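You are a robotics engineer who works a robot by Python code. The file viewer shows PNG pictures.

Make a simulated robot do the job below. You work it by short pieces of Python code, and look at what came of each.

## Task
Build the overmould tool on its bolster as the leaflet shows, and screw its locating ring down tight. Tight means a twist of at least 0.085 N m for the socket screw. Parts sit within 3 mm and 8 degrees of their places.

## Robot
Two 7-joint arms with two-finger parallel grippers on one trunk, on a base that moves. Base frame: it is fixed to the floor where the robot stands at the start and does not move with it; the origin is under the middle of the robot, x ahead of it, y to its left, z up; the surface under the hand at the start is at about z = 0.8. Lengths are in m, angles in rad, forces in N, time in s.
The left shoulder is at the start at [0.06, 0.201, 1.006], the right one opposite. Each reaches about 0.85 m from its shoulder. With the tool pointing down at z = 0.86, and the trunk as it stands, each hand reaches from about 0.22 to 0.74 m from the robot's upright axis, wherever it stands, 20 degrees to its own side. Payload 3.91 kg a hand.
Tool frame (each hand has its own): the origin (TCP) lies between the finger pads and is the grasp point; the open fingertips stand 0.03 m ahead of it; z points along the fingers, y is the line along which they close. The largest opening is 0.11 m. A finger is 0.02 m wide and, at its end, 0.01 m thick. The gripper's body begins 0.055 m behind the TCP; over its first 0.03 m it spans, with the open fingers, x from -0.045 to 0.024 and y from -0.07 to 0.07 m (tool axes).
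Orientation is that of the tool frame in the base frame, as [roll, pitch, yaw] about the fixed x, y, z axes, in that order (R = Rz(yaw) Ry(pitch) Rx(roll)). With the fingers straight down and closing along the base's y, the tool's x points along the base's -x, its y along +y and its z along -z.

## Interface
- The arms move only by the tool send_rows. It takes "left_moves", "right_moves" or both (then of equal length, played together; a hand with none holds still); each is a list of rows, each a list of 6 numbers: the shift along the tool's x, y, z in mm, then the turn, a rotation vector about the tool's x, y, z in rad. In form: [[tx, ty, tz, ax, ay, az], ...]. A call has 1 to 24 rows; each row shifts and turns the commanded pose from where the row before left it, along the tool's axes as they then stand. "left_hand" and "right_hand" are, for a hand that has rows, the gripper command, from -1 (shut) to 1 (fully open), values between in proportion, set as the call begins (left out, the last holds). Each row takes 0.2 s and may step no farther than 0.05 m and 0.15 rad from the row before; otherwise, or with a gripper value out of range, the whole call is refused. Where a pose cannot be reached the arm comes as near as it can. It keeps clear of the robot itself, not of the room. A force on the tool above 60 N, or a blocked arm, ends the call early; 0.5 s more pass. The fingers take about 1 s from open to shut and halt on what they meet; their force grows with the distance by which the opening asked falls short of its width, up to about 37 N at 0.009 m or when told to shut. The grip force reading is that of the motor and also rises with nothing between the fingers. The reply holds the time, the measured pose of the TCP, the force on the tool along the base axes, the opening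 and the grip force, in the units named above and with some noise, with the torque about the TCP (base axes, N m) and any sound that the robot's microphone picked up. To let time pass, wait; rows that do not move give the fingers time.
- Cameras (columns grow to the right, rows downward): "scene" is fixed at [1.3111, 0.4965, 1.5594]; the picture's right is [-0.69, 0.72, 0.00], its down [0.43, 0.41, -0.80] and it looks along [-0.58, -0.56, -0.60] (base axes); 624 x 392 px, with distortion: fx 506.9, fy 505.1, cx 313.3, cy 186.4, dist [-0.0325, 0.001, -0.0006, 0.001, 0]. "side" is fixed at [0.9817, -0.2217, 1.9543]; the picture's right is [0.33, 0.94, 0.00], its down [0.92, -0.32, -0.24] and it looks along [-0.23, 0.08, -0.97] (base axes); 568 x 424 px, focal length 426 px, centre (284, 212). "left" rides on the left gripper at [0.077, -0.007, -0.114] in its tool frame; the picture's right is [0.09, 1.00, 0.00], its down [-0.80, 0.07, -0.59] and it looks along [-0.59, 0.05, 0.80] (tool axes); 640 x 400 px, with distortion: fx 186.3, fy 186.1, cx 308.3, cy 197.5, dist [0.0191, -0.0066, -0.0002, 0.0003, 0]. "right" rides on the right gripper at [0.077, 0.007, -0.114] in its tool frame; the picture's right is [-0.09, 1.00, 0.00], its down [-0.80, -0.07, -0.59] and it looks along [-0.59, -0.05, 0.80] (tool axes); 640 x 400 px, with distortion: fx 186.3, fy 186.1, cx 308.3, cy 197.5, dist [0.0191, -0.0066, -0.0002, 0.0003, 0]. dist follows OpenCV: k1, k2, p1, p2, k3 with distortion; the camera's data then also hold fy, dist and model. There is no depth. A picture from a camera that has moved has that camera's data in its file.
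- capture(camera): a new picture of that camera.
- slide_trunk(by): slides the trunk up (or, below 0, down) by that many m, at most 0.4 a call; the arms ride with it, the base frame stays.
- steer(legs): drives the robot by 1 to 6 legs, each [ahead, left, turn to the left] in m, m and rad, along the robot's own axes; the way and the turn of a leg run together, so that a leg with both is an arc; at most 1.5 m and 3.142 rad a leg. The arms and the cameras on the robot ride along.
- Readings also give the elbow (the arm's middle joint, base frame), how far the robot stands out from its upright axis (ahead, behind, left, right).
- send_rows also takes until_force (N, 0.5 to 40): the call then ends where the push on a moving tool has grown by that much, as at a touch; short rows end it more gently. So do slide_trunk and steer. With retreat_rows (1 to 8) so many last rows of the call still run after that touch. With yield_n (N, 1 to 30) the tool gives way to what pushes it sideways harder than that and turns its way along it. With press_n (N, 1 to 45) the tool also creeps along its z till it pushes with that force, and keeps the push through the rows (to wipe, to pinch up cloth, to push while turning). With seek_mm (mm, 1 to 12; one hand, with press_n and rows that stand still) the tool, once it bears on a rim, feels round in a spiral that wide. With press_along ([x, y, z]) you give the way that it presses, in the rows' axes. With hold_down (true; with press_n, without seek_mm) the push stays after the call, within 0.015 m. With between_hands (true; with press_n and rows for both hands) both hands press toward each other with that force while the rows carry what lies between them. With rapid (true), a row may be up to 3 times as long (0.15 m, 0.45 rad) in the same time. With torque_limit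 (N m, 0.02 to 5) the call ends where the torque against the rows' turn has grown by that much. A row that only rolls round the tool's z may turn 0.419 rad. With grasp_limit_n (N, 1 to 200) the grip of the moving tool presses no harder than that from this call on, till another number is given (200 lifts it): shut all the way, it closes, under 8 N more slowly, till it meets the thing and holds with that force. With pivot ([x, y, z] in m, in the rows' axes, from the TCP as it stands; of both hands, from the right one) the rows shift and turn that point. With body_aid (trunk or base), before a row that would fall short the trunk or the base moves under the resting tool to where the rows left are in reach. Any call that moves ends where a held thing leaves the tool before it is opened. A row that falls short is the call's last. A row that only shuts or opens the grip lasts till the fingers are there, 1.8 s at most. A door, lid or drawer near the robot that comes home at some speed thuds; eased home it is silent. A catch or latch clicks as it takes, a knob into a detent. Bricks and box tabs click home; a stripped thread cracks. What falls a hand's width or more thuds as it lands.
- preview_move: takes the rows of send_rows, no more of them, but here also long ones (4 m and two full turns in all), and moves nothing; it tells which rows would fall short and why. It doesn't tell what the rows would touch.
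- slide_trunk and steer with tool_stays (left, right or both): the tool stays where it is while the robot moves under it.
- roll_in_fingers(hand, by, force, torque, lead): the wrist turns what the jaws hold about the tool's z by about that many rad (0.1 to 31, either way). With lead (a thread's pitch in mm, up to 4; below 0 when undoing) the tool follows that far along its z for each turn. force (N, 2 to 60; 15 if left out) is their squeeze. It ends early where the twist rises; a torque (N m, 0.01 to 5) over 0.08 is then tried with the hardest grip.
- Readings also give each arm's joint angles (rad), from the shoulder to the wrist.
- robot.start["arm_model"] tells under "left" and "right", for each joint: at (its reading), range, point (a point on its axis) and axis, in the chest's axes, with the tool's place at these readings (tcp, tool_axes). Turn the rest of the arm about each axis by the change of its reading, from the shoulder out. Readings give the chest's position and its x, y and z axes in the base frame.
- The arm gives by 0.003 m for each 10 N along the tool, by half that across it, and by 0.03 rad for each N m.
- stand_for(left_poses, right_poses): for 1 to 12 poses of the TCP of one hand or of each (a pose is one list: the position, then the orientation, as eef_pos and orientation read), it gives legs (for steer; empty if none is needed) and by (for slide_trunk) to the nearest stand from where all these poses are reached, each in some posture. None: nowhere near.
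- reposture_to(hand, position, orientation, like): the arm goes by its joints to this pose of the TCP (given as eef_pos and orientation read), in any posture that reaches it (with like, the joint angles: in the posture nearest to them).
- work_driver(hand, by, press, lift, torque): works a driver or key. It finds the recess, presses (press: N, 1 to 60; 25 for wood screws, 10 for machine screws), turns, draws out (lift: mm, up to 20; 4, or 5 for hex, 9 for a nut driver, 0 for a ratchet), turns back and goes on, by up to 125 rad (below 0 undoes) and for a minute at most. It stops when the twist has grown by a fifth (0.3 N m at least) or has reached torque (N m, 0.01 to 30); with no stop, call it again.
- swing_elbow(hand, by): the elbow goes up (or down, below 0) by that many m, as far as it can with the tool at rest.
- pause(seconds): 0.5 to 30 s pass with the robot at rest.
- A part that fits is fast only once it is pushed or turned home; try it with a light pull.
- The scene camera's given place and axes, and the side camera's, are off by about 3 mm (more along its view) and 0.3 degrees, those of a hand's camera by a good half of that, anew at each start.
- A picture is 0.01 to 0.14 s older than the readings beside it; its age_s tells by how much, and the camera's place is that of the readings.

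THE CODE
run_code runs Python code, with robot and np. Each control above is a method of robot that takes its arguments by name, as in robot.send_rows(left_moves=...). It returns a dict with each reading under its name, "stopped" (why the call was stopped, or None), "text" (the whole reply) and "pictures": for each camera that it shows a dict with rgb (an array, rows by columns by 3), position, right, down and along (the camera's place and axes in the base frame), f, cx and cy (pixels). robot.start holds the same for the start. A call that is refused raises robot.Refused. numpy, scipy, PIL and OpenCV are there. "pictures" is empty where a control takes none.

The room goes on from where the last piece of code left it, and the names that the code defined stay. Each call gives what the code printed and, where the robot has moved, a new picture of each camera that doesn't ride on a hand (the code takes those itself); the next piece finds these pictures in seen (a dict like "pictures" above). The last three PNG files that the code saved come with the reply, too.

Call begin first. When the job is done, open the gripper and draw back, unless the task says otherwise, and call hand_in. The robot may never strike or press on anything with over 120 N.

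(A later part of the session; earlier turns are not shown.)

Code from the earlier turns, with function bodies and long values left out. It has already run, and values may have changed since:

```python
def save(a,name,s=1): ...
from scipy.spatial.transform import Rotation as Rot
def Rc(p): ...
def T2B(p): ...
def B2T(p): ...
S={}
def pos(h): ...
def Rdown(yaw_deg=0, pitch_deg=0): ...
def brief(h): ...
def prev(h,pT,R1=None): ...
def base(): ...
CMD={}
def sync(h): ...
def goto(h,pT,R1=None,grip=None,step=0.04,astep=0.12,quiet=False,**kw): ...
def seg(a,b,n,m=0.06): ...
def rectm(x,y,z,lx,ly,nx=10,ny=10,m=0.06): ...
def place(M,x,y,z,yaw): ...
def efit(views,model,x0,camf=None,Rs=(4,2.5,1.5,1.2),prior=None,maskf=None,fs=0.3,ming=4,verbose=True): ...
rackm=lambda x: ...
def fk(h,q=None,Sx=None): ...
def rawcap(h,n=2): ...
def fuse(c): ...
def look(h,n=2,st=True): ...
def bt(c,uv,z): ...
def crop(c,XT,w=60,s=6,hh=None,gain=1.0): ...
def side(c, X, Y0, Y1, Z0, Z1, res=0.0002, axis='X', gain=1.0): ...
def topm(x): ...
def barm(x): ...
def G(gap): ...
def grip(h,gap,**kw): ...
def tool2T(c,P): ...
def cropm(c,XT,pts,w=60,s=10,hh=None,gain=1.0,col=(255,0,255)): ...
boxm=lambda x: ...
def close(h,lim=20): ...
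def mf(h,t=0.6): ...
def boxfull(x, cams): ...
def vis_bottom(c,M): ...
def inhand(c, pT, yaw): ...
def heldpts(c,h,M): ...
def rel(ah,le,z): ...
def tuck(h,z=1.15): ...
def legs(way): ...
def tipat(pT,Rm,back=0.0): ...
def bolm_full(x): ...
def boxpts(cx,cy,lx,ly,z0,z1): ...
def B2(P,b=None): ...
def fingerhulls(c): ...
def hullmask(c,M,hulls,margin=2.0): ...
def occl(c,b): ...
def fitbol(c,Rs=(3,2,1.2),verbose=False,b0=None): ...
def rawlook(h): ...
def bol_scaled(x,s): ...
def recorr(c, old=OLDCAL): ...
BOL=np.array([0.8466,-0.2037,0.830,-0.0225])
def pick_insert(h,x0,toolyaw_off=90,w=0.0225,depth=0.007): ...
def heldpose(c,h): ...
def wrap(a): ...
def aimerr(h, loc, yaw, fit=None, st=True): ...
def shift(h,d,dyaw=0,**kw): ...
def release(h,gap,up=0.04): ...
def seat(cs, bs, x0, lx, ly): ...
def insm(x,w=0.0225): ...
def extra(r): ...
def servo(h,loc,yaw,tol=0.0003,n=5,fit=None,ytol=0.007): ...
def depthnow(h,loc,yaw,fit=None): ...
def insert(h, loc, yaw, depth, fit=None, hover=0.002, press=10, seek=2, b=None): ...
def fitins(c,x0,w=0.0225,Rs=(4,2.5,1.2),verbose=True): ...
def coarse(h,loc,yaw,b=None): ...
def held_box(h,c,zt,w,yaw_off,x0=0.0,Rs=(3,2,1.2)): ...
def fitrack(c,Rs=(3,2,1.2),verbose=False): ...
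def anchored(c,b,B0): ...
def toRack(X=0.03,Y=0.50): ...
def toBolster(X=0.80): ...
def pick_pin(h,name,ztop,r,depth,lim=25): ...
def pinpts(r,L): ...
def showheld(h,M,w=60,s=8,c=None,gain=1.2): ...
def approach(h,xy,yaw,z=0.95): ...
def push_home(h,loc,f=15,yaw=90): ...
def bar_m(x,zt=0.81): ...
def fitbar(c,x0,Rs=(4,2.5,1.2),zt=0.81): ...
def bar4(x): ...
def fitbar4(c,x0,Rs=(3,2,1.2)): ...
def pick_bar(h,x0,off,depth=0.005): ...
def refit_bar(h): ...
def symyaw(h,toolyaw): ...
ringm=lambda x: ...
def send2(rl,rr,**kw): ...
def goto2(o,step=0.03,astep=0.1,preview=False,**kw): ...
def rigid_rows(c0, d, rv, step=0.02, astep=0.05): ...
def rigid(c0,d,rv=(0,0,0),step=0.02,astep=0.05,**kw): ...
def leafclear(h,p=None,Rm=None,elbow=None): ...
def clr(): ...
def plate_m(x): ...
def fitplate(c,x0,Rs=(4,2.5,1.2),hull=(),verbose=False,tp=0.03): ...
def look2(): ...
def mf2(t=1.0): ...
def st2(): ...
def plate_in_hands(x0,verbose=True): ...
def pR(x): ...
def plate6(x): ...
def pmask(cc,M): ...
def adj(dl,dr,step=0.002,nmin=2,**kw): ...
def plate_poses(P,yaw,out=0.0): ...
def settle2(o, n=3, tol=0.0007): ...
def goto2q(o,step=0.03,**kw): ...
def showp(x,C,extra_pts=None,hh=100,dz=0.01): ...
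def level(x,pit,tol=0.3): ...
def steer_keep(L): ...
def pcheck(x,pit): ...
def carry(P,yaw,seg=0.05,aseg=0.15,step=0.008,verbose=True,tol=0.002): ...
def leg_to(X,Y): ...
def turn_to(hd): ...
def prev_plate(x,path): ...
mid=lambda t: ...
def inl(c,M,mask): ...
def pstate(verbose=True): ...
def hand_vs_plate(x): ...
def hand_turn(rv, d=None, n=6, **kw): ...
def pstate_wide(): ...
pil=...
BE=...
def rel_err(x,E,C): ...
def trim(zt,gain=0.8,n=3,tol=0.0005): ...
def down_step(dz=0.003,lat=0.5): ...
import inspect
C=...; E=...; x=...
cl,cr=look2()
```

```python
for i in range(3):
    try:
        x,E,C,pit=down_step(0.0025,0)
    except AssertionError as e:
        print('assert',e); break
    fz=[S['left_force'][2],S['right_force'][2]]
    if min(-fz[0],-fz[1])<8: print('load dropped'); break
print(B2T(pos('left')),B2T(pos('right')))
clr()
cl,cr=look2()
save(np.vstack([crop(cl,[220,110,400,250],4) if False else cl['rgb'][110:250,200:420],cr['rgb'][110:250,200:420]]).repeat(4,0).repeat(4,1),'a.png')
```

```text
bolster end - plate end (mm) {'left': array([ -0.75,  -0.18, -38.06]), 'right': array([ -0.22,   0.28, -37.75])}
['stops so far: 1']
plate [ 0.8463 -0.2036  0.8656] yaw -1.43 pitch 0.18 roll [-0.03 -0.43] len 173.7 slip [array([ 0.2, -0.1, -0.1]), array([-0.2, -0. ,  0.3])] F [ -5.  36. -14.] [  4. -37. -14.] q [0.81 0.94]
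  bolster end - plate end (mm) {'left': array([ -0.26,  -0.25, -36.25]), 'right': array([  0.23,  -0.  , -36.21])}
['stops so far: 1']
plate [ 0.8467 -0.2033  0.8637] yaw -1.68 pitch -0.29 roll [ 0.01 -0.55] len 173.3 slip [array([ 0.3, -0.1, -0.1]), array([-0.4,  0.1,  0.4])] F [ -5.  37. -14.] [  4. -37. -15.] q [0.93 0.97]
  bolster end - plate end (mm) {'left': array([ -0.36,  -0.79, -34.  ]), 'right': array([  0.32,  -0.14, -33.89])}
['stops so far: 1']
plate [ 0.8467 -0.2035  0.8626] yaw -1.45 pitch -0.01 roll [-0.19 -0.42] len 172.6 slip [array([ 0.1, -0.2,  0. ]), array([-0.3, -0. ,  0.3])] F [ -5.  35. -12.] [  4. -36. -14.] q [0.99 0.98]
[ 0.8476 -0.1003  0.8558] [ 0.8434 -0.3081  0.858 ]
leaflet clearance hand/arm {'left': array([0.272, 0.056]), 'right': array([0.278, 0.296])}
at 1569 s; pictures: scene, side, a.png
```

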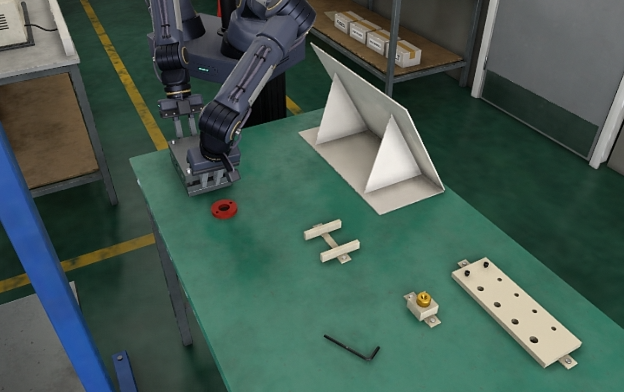

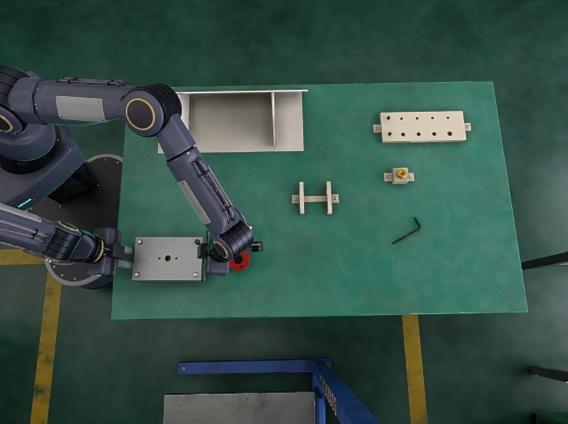

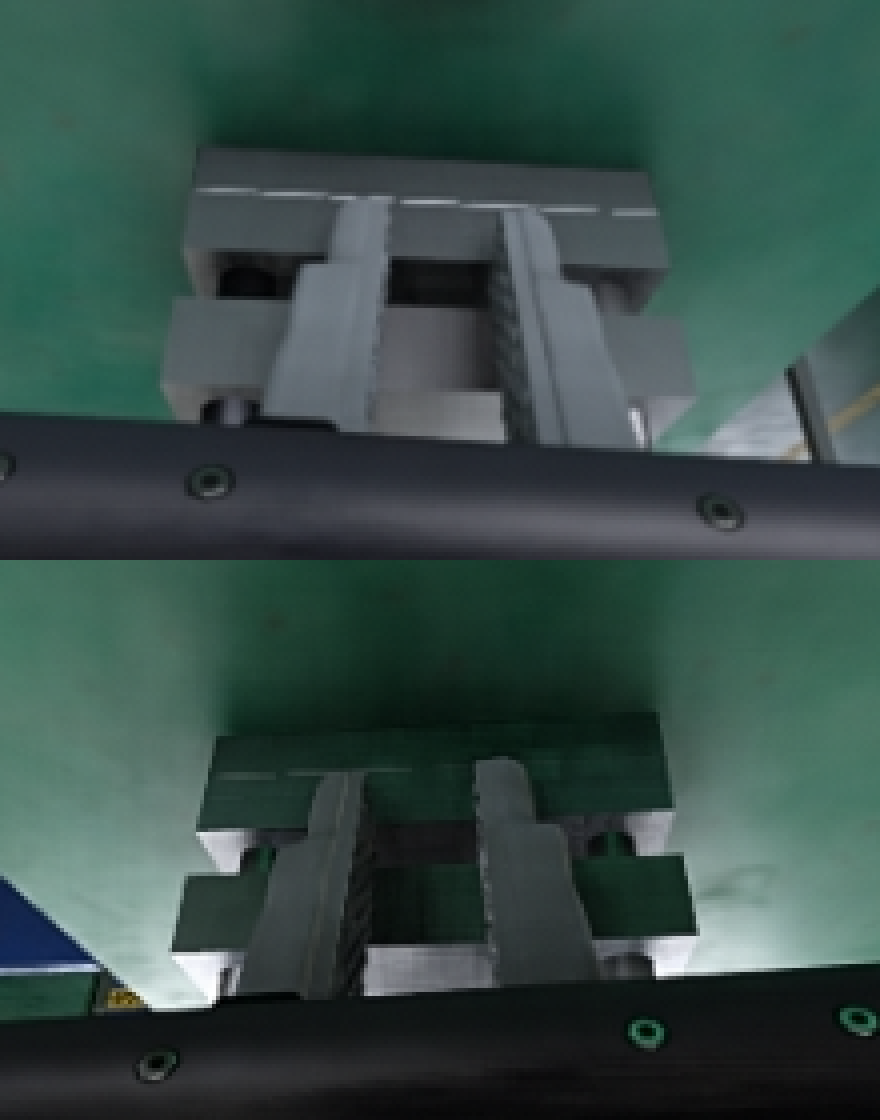

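```python
for i in range(2):
    try:
        x,E,C,pit=down_step(0.002,0)
    except AssertionError as e:
        print('assert',e); break
    fz=[S['left_force'][2],S['right_force'][2]]
    if max(-fz[0],-fz[1])<9: print('load dropped'); break
print(B2T(pos('left')),B2T(pos('right')))
o=rel_err(x,E,C)
cl,cr=look2()
save(np.vstack([cl['rgb'][110:250,200:420],cr['rgb'][110:250,200:420]]).repeat(4,0).repeat(4,1),'a.png')
```

```text
bolster end - plate end (mm) {'left': array([ -0.08,  -0.48, -32.75]), 'right': array([  0.14,  -0.03, -31.83])}
['stops so far: 1']
plate [ 0.8463 -0.2041  0.8617] yaw -1.78 pitch 0.55 roll [ 0.06 -0.47] len 173.8 slip [array([ 0. , -0.1, -0. ]), array([-0.3,  0.2,  0.4])] F [-6. 38. -4.] [  5. -36. -11.] q [0.93 0.97]
  bolster end - plate end (mm) {'left': array([ -0.26,  -0.31, -32.67]), 'right': array([  0.24,   0.02, -31.05])}
['stops so far: 1']
plate [ 0.8463 -0.204   0.8617] yaw -1.73 pitch 0.59 roll [ 0.21 -0.42] len 174.1 slip [array([-0.1, -0.1,  0. ]), array([-0.3,  0.2,  0.4])] F [-6. 38.  1.] [  5. -36.  -9.] q [0.99 0.95]
load dropped
[ 0.8478 -0.1003  0.8555] [ 0.8423 -0.3089  0.8565]
  bolster end - plate end (mm) {'left': array([ -0.37,  -0.35, -32.62]), 'right': array([  0.22,   0.17, -30.78])}
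at 1571 s; pictures: scene, side, a.png
```

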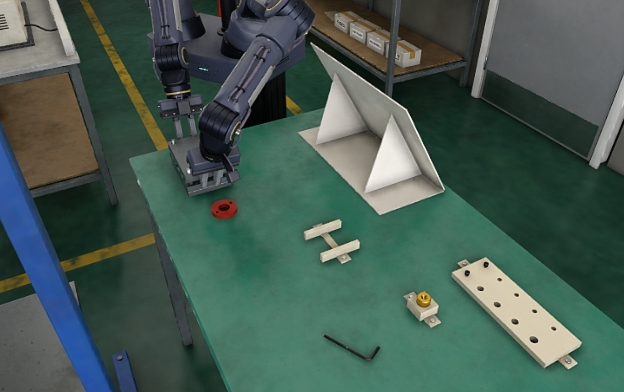

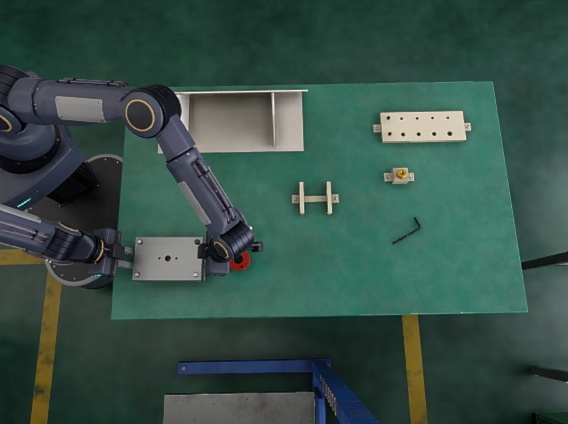

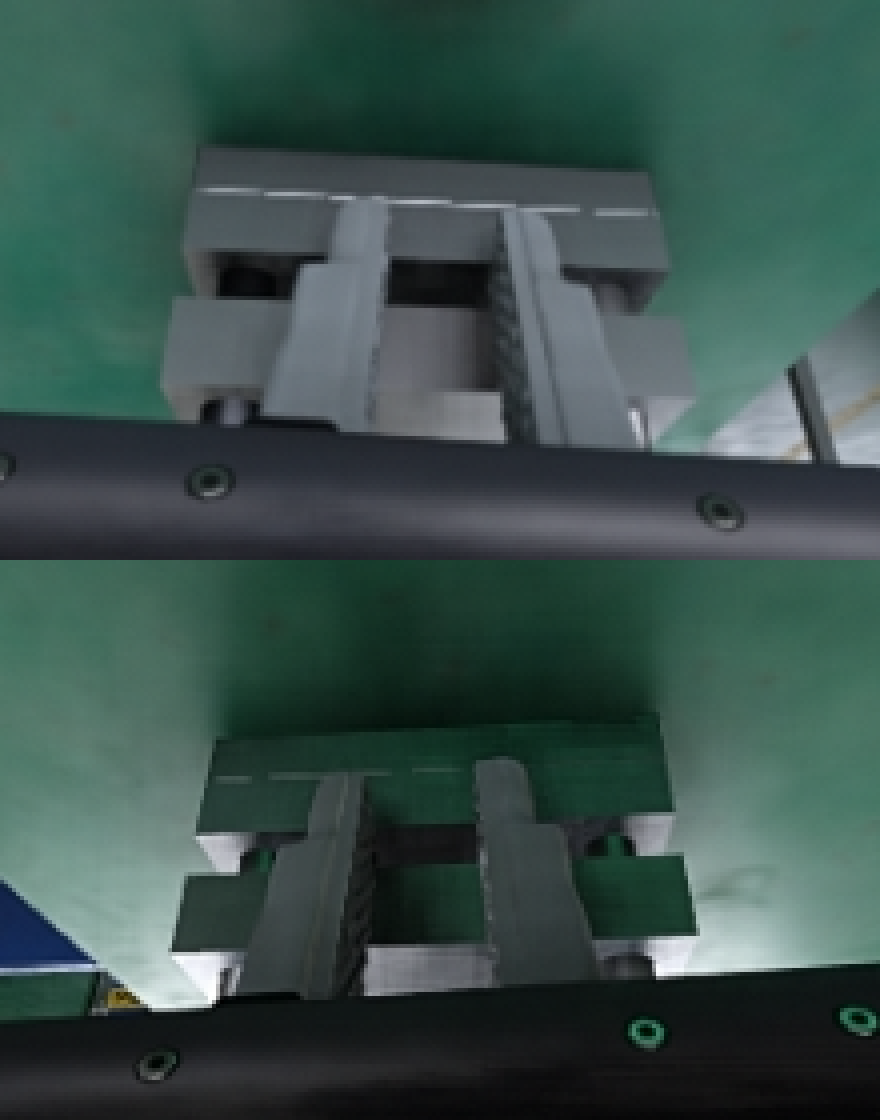

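```python
r=send2([[0]*6]*10,[[0]*6]*10,press_n=4,between_hands=True); print(extra(r))
print(B2T(S['left_force']).round(1),B2T(S['right_force']).round(1),B2T(pos('left')),B2T(pos('right')))
sync('left');sync('right')
def plain2(dl,dr,n):
    R={h:[[float(v) for v in np.r_[CMD[h][1].T@T2B(np.array(d,float))*1000/n,0,0,0]]]*n for h,d in(('left',dl),('right',dr))}
    return send2(R['left'],R['right'])
r=plain2((0,0.015,0.002),(0,-0.015,0.002),8); print(extra(r))
print(B2T(S['left_force']).round(1),B2T(S['right_force']).round(1),B2T(pos('left')),B2T(pos('right')))
clr()
cl,cr=look2()
save(np.vstack([cl['rgb'][110:250,200:420],cr['rgb'][110:250,200:420]]).repeat(4,0).repeat(4,1),'a.png')
```

```text
['stops so far: 1']
[-6.5  2.   6.4] [-0.3 -6.4  1. ] [ 0.8517 -0.097   0.8553] [ 0.8399 -0.3127  0.8661]
['stops so far: 1']
[ 0.3 -0.2  0.1] [-0.4 -0.4  0.2] [ 0.8548 -0.0854  0.8558] [ 0.8421 -0.3247  0.868 ]
leaflet clearance hand/arm {'left': array([0.28 , 0.053]), 'right': array([0.289, 0.306])}
at 1576 s; pictures: scene, side, a.png
```

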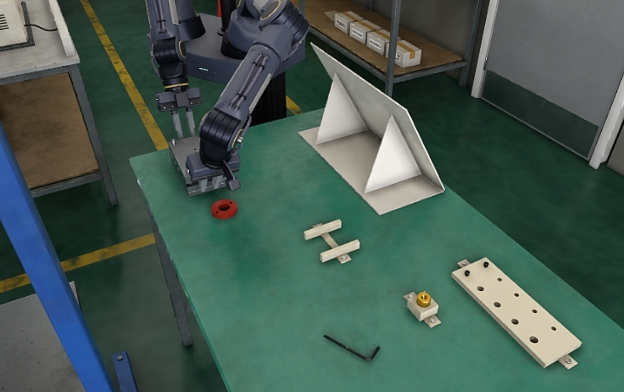

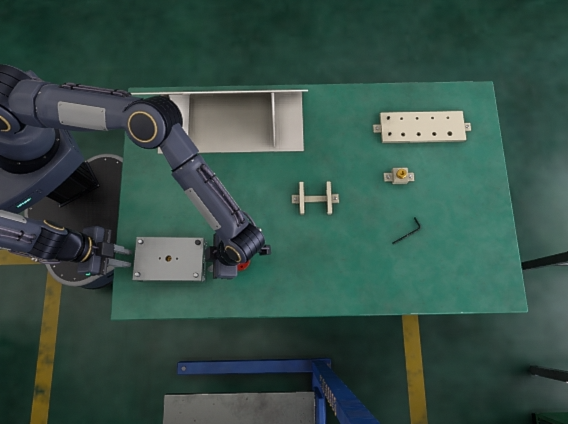

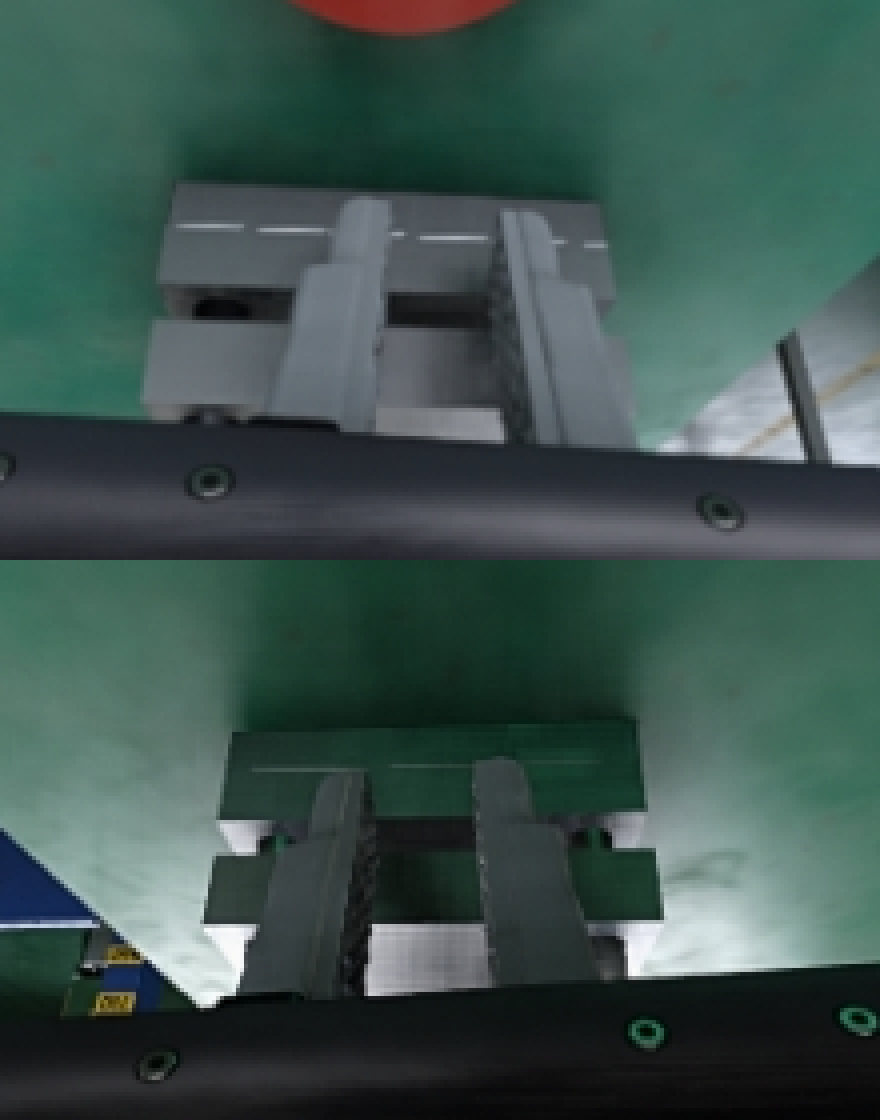

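```python
C={'left':cl,'right':cr}
for h,s in(('left',1),('right',-1)):
    c=C[h]
    model=lambda y: plate6(np.r_[y[:3],BOL[3],0,0])
    y=efit([c],model,np.r_[BOL[:2],0.8605],maskf=pmask,Rs=(3,2,1.5,1.2),prior=[0.003]*3,verbose=False)
    M0=BE[BE[:,1]*s>0]
    hull=fingerhulls(c)+[boxpts(0,0,0.11,0.174,-0.02,0)@pR(np.r_[y,BOL[3],0,0]).T+y]+[B2(boxpts(a*0.042,s*0.074,0.014,0.014,0,0.042)) for a in(1,-1)]
    yb=efit([c],lambda y:place(M0,*y,BOL[3]),BOL[:3],maskf=lambda cc,M:hullmask(cc,M,hull,1.0),Rs=(3,2,1.5,1.2),prior=[0.003]*3,verbose=False)
    print(h,y.round(4),yb.round(4),((y-yb)*1000).round(2))
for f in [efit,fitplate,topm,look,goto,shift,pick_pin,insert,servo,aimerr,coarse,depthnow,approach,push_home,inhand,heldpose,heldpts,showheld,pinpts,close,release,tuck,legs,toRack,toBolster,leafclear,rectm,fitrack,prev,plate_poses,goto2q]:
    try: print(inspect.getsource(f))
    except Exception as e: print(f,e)
```

```text
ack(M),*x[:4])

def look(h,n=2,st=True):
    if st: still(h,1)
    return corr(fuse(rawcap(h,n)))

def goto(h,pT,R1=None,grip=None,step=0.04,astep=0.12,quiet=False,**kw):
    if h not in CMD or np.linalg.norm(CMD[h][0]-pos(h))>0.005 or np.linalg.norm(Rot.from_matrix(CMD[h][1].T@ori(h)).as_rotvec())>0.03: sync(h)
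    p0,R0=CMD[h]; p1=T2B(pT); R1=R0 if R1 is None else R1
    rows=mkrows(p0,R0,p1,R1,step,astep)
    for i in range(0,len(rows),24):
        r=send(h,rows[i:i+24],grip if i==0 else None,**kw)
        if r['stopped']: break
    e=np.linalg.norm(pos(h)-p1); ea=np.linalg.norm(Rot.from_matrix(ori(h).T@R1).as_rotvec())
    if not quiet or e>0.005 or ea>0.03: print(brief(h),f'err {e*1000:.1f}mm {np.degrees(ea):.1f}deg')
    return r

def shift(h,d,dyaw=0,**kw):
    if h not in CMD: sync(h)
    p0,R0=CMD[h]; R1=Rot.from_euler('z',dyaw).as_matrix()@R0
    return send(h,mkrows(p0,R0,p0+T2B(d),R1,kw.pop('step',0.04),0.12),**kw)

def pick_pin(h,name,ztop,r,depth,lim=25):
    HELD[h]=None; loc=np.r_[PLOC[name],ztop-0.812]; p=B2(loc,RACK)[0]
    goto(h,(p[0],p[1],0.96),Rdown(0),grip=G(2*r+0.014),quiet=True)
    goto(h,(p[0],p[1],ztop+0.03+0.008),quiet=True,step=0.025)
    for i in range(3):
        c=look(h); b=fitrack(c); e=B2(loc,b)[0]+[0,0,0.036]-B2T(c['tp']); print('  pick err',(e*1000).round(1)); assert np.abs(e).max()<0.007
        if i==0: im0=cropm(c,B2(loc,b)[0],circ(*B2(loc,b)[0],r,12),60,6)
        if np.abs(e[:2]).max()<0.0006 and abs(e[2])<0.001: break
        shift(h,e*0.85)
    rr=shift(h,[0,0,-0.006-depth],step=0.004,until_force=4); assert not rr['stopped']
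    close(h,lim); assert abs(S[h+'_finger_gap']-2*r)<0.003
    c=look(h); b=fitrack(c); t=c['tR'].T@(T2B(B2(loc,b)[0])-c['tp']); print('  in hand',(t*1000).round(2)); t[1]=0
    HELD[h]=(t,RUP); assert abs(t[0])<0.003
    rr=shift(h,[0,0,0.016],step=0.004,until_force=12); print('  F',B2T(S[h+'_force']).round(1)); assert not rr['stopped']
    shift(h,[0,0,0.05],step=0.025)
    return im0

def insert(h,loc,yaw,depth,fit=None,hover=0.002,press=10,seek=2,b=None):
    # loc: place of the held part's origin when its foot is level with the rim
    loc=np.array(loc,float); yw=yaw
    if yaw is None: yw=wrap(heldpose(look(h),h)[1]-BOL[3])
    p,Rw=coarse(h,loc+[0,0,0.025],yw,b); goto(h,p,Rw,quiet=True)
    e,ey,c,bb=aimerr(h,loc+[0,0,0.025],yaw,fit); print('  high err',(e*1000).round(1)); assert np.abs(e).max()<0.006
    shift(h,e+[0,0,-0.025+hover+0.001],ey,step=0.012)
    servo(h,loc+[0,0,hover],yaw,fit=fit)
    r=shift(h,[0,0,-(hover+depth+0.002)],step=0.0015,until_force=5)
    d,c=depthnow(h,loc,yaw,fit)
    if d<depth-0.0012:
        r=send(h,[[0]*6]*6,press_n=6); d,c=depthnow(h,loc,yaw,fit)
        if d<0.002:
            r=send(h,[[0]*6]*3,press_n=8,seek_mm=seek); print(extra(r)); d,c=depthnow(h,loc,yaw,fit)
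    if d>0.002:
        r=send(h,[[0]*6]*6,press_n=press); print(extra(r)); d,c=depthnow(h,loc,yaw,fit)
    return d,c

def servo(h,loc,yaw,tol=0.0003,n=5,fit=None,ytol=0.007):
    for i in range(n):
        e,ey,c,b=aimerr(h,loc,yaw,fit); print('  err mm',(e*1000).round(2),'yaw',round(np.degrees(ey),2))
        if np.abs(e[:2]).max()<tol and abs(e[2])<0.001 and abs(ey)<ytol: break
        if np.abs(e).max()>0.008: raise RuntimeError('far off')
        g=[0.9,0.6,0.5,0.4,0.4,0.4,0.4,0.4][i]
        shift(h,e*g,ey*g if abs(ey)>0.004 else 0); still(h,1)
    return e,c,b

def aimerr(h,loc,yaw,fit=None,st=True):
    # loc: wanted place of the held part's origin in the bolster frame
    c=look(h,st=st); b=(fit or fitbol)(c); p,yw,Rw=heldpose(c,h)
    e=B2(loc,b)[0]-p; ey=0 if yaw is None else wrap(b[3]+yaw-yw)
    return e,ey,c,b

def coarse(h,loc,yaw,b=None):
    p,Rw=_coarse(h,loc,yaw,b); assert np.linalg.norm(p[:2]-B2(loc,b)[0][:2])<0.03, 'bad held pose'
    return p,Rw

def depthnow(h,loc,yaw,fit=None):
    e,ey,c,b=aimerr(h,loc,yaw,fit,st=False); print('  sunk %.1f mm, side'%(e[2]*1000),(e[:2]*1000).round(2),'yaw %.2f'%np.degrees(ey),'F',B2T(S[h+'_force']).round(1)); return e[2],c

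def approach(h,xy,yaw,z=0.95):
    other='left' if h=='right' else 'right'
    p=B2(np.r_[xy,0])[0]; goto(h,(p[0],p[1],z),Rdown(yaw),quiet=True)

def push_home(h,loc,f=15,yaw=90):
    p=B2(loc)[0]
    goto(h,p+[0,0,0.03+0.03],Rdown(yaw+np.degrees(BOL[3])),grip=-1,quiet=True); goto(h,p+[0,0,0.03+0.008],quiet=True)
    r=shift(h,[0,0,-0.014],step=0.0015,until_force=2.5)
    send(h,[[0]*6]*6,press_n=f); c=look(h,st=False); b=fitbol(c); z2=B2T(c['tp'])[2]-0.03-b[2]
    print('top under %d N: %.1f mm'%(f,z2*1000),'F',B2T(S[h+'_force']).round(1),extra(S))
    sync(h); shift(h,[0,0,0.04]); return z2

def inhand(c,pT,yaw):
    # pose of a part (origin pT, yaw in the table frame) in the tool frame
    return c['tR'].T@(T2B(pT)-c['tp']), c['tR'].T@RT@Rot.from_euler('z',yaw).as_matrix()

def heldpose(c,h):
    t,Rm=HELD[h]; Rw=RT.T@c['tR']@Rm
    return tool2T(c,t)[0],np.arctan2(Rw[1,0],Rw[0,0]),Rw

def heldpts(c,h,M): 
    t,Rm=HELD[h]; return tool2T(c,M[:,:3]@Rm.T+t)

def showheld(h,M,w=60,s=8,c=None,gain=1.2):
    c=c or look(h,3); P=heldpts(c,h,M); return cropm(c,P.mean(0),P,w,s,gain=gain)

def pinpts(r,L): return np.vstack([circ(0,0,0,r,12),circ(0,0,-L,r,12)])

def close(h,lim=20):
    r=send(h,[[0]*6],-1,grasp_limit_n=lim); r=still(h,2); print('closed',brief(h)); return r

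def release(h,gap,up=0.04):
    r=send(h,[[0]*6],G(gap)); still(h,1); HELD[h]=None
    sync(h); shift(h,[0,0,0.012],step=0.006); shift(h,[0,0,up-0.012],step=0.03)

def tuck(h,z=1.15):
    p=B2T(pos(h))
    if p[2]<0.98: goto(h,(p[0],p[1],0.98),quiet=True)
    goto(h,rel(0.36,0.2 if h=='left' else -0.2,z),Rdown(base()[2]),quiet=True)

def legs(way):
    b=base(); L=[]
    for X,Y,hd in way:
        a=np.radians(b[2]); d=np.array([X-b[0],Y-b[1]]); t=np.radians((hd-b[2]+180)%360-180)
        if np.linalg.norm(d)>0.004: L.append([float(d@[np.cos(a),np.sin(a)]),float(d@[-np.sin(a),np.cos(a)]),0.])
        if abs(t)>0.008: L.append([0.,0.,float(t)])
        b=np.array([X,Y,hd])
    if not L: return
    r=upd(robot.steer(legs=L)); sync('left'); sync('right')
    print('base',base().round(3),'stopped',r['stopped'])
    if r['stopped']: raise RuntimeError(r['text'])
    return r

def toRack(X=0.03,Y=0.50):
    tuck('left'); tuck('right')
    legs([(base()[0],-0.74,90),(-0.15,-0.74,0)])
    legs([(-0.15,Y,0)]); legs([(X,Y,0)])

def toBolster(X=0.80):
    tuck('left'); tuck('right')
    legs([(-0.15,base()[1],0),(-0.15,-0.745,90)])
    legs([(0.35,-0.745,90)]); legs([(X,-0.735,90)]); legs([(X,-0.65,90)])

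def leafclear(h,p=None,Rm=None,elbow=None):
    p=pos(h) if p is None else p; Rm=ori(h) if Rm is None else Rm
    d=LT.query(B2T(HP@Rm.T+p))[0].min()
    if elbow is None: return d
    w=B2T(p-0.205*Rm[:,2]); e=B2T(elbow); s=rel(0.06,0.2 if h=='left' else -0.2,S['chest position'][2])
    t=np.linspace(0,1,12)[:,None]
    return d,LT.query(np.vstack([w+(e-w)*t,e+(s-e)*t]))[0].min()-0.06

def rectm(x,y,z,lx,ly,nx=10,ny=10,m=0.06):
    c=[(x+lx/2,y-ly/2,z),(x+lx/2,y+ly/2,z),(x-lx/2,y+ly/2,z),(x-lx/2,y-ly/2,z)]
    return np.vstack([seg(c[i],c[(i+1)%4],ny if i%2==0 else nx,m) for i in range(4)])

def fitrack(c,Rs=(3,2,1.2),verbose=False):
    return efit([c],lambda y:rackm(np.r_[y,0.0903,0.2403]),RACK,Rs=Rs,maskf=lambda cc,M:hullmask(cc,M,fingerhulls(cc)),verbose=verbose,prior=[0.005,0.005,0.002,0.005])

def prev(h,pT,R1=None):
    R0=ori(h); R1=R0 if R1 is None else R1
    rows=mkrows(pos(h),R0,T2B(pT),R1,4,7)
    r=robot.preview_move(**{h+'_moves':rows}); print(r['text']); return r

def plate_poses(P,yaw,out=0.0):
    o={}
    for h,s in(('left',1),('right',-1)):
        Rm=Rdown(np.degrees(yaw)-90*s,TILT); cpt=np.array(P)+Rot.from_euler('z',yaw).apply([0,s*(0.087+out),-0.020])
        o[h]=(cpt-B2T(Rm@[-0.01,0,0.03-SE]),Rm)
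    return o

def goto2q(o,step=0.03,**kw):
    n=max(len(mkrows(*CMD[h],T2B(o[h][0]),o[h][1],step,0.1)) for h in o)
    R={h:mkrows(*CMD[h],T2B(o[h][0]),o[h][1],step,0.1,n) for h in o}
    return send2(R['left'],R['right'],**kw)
at 1576 s; pictures: none, as the robot has not moved
```

```python
for h,s in(('left',1),('right',-1)):
    c=C[h]
    model=lambda y: plate6(np.r_[y[:3],BOL[3],0,0])
    y=efit([c],model,np.r_[BOL[:2],0.8605],maskf=pmask,Rs=(3,2,1.5,1.2),prior=[0.003]*3,verbose=False)
    M0=BE[BE[:,1]*s>0]
    hull=fingerhulls(c)+[boxpts(0,0,0.11,0.174,-0.02,0)@pR(np.r_[y,BOL[3],0,0]).T+y]+[B2(boxpts(a*0.042,s*0.074,0.014,0.014,0,0.042)) for a in(1,-1)]
    yb=efit([c],lambda y:place(M0,*y,BOL[3]),BOL[:3],maskf=lambda cc,M:hullmask(cc,M,hull,1.0),Rs=(3,2,1.5,1.2),prior=[0.003]*3,verbose=False)
    print(h,y.round(4),yb.round(4),((y-yb)*1000).round(2))
```

```text
left [ 0.8474 -0.2036  0.8596] [ 0.8466 -0.2049  0.8296] [ 0.82  1.32 30.03]
right [ 0.8462 -0.203   0.8602] [ 0.847  -0.2032  0.8304] [-0.73  0.25 29.75]
at 1576 s; pictures: none, as the robot has not moved
```

```python
for k in range(3):
    r=plain2((0,0.002,0.045),(0,-0.002,0.045),3); clr(); print(B2T(S['left_elbow']).round(3),S['chest position'])
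print(base(), brief('left'), brief('right'))
print(np.round(S['left_joint_angles'],2) if 'left_joint_angles' in S else list(S.keys()))
cl,cr=look2()
save(np.vstack([cl['rgb'],cr['rgb']]),'a.png')
```

```text
leaflet clearance hand/arm {'left': array([0.283, 0.064]), 'right': array([0.278, 0.305])}
[ 0.607 -0.168  1.191] [0.3395, -0.8404, 1.1282]
leaflet clearance hand/arm {'left': array([0.276, 0.075]), 'right': array([0.277, 0.312])}
[ 0.604 -0.171  1.218] [0.3395, -0.8405, 1.1282]
leaflet clearance hand/arm {'left': array([0.277, 0.085]), 'right': array([0.274, 0.323])}
[ 0.601 -0.18   1.238] [0.3395, -0.8404, 1.1283]
[ 0.5802 -0.6993 29.6337] left T=[ 0.8537 -0.0781  0.9906] yaw=-89.0 z=[ 0.069 -0.455 -0.888] F=[ 0.6  0.8 -0.5] gap=0.0217 g=0.1 right T=[ 0.8415 -0.3315  1.003 ] yaw=89.2 z=[ 0.059  0.447 -0.893] F=[-0.1  0.8 -0.3] gap=0.0218 g=0.2
['stopped', 'text', 't', 'left_eef_pos', 'left_orientation', 'left_force', 'left_ft_torque', 'left_finger_gap', 'left_grasp_force', 'left_joint angles', 'left_elbow', 'right_eef_pos', 'right_orientation', 'right_force', 'right_ft_torque', 'right_finger_gap', 'right_grasp_force', 'right_joint angles', 'right_elbow', 'trunk travel left (down, up)', 'robot x, y, heading', 'stands out', 'chest position', 'chest axes', 'arm_model', 'left_mean force', 'right_mean force', "right joints allow a turn about the tool's z of", "left joints allow a turn about the tool's z of", 'stopped in row 10 (right hand)', 'stopped in row 6 (left hand)', 'stopped in row 6 (right hand)', 'stopped in row 13 (right hand)', 'stopped in row 5 (right hand)', 'the right tool went since the first touch', 'stopped in row 8 (right hand)', 'stopped in row 9 (right hand)', 'right hand out of reach, approached as far as the arm can', 'stopped in row 14 (right hand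)', 'stopped in row 7 (right hand)', 'stopped in row 14 (left hand)', 'stopped in row 9 (left hand)', 'stopped in row 13 (left hand)', 'stopped in row 5 (left hand)', 'stopped in row 10 (left hand)', 'stopped in row 16 (left hand)', 'stopped in row 15 (left hand)', 'stopped in row 15 (right hand)', 'stops so far', 'stopped in leg 1']
at 1579 s; pictures: scene, side, a.png
```

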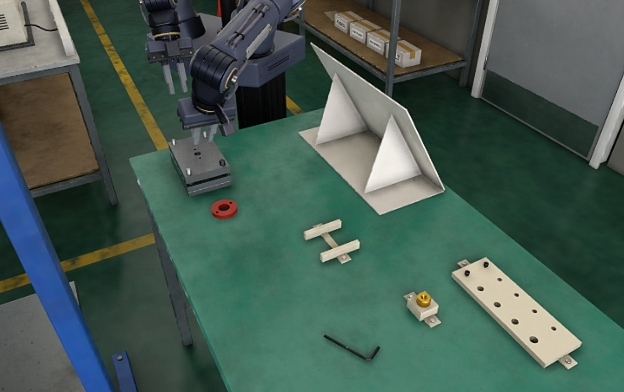

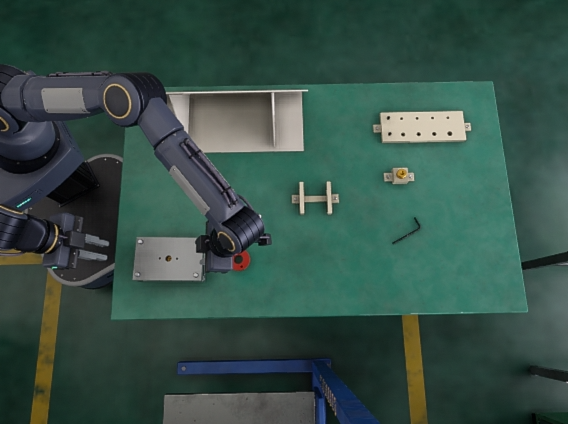

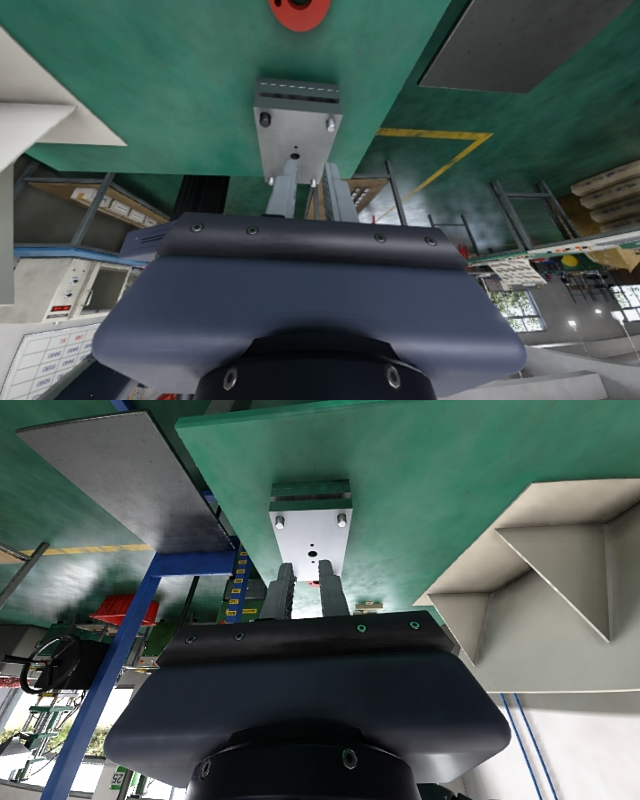

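```python
for k in range(2):
    r=plain2((0,0,0.045),(0,0,0.045),2)
clr()
legs([(0.52,-0.79,base()[2])]); clr()
for h in('right','left'):
    prev(h,rel(0.40,0.2 if h=='left' else -0.2,1.12),Rdown(base()[2]))
print(S['stands out'],S['trunk travel left (down, up)'],np.round(S['left_joint angles'],2),np.round(S['right_joint angles'],2))
```

```text
leaflet clearance hand/arm {'left': array([0.283, 0.103]), 'right': array([0.286, 0.359])}
base [ 0.522 -0.79  29.863] stopped None
leaflet clearance hand/arm {'left': array([0.223, 0.13 ]), 'right': array([0.265, 0.357])}
every row is in reach
left hand would fall short: row 1 (row 1: the arm would meet the other arm; short by 0.022 m and 0.175 rad; the last pose is in reach with the trunk moved by -0.15 m; with body_aid the robot looks for a place from which the rows are in reach)
[0.627, 0.287, 0.545, 0.289] [-0.573, 0.017] [ 0.66  0.89  0.69  0.75 -0.46  1.8  -2.25] [-1.22  0.8  -0.5   1.62  0.28  0.6  -0.43]
at 1582 s; pictures: scene, side
```

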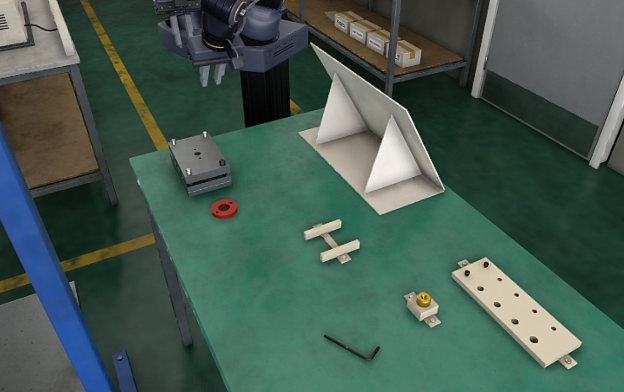

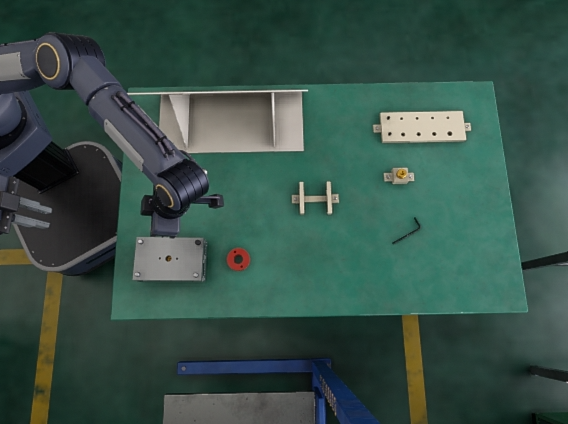

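```python
goto('right',rel(0.38,-0.2,1.15),Rdown(base()[2]))
prev('left',rel(0.40,0.2,1.15),Rdown(base()[2]))
p0=B2T(pos('left')); p1=rel(0.40,0.2,1.15)
goto('left',(p0[0],p0[1],1.15)); clr()
goto('left',p1,Rdown(base()[2])); clr()
print(S['stands out'],np.round(S['left_joint angles'],2),np.round(S['right_joint angles'],2),B2T(S['left_elbow']),B2T(S['right_elbow']))
```

```text
right T=[ 0.9517 -0.777   1.1521] yaw=29.7 z=[-0.002 -0.    -1.   ] F=[ 0.1  0.3 -1. ] gap=0.0218 g=0.1 err 3.5mm 0.2deg
every row is in reach
left T=[ 0.7929 -0.1737  1.1523] yaw=-88.8 z=[ 0.071 -0.455 -0.888] F=[-0.   0.4  0.4] gap=0.0217 g=0.1 err 4.0mm 0.3deg
leaflet clearance hand/arm {'left': array([0.245, 0.148]), 'right': array([0.625, 0.636])}
left T=[ 0.7699 -0.4206  1.1507] yaw=29.7 z=[-0.001  0.01  -1.   ] F=[-0.1 -0.   0. ] gap=0.0217 g=0.0 err 3.2mm 0.6deg
leaflet clearance hand/arm {'left': array([0.274, 0.257]), 'right': array([0.626, 0.636])}
[0.445, 0.287, 0.4, 0.288] [ 0.19  0.19  0.5   1.8  -0.45  1.31  0.45] [-1.31  0.28 -1.27  1.86 -0.09  1.22  0.08] [ 0.4687 -0.4445  1.4392] [ 0.7103 -0.9444  1.4642]
at 1591 s; pictures: scene, side
```

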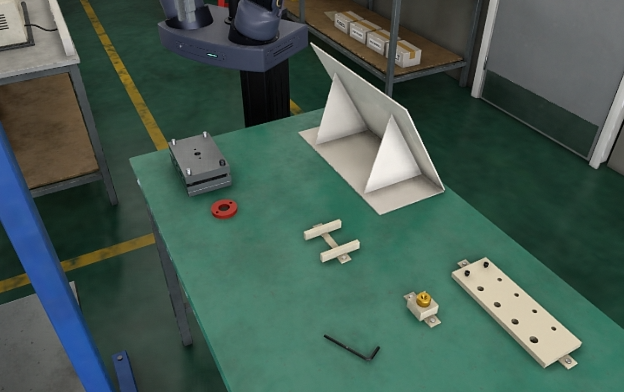

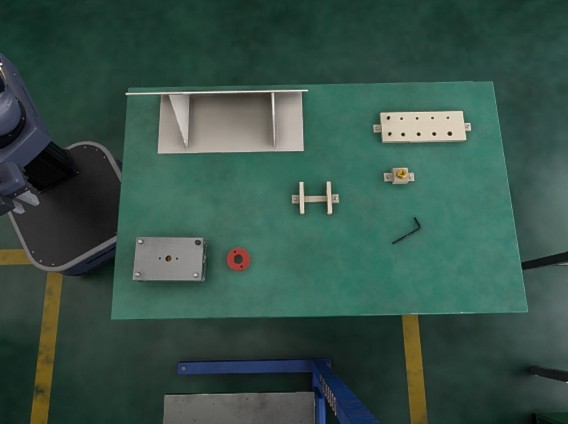

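```python
legs([(base()[0],base()[1],90)])
legs([(0.35,-0.76,90)]); legs([(-0.15,-0.745,0)])
legs([(-0.15,0.12,0)])
import os,glob
print(glob.glob('*.png'))
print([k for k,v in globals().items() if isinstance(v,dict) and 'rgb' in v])
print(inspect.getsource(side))
```

```text
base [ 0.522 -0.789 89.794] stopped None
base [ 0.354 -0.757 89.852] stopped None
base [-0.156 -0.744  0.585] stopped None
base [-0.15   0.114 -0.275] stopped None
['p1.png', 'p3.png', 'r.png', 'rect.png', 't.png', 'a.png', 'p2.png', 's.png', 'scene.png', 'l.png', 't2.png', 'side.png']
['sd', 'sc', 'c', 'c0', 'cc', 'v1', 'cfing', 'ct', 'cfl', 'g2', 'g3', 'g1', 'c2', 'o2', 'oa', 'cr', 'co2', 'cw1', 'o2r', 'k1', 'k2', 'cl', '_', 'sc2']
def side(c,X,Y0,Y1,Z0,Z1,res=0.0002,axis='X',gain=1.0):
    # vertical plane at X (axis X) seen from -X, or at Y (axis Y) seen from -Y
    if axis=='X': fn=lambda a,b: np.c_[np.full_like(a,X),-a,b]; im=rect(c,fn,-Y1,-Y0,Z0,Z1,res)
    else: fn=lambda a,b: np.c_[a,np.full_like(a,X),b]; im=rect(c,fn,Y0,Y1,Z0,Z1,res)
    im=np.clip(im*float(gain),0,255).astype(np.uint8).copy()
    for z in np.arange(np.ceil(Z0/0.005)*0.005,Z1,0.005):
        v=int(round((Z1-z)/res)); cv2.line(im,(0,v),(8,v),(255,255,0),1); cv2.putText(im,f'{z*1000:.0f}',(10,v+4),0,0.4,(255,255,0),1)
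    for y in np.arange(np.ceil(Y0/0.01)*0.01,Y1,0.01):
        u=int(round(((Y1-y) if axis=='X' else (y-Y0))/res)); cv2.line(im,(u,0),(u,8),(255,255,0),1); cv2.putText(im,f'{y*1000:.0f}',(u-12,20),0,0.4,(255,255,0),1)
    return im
at 1606 s; pictures: scene, side
```

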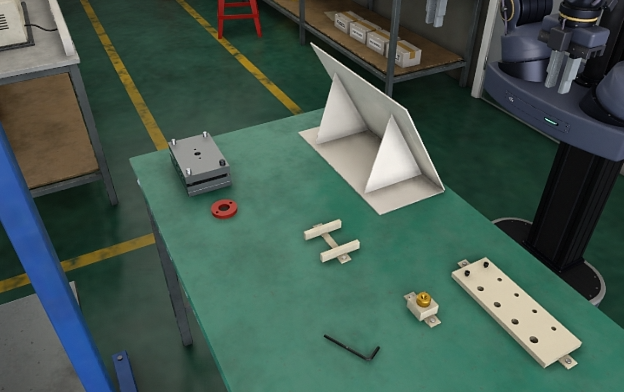

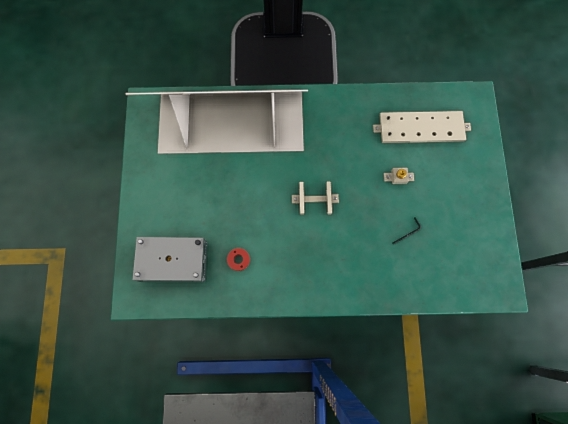

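```python
from PIL import Image
import os
for f in glob.glob('*.png'): print(f,Image.open(f).size, os.path.getmtime(f))
print(os.getcwd())
print(brief('right'))
c=look('right'); save(c['rgb'],'a.png')
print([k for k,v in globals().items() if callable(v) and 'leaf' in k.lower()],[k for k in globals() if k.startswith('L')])
```

```text
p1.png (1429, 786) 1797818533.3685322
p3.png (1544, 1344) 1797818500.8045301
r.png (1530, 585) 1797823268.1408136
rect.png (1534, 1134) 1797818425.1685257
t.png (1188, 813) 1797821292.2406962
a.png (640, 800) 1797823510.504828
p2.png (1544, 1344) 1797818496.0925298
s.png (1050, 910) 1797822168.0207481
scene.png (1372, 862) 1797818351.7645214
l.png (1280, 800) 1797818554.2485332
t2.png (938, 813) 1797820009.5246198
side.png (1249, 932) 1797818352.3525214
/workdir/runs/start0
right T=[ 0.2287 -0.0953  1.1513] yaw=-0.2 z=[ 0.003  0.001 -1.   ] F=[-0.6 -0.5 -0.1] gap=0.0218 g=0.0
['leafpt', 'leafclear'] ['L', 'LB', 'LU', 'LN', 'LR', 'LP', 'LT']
at 1607 s; pictures: scene, side, a.png
```

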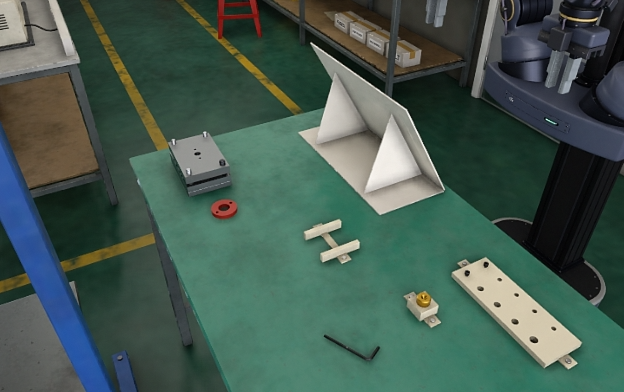

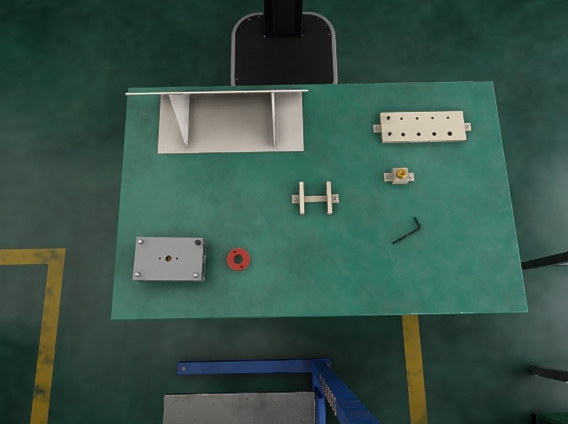

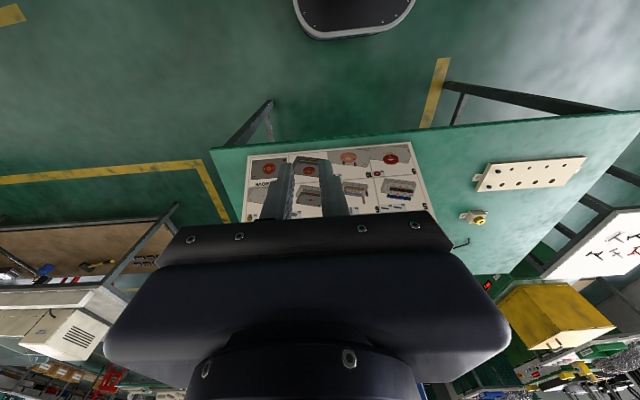

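```python
save(np.array(Image.open('rect.png').convert('RGB')),'v1.png')
save(np.array(Image.open('p3.png').convert('RGB')),'v2.png')
save(np.array(Image.open('p1.png').convert('RGB')),'v3.png')
```

```text
at 1607 s; pictures: v1.png, v2.png, v3.png
```

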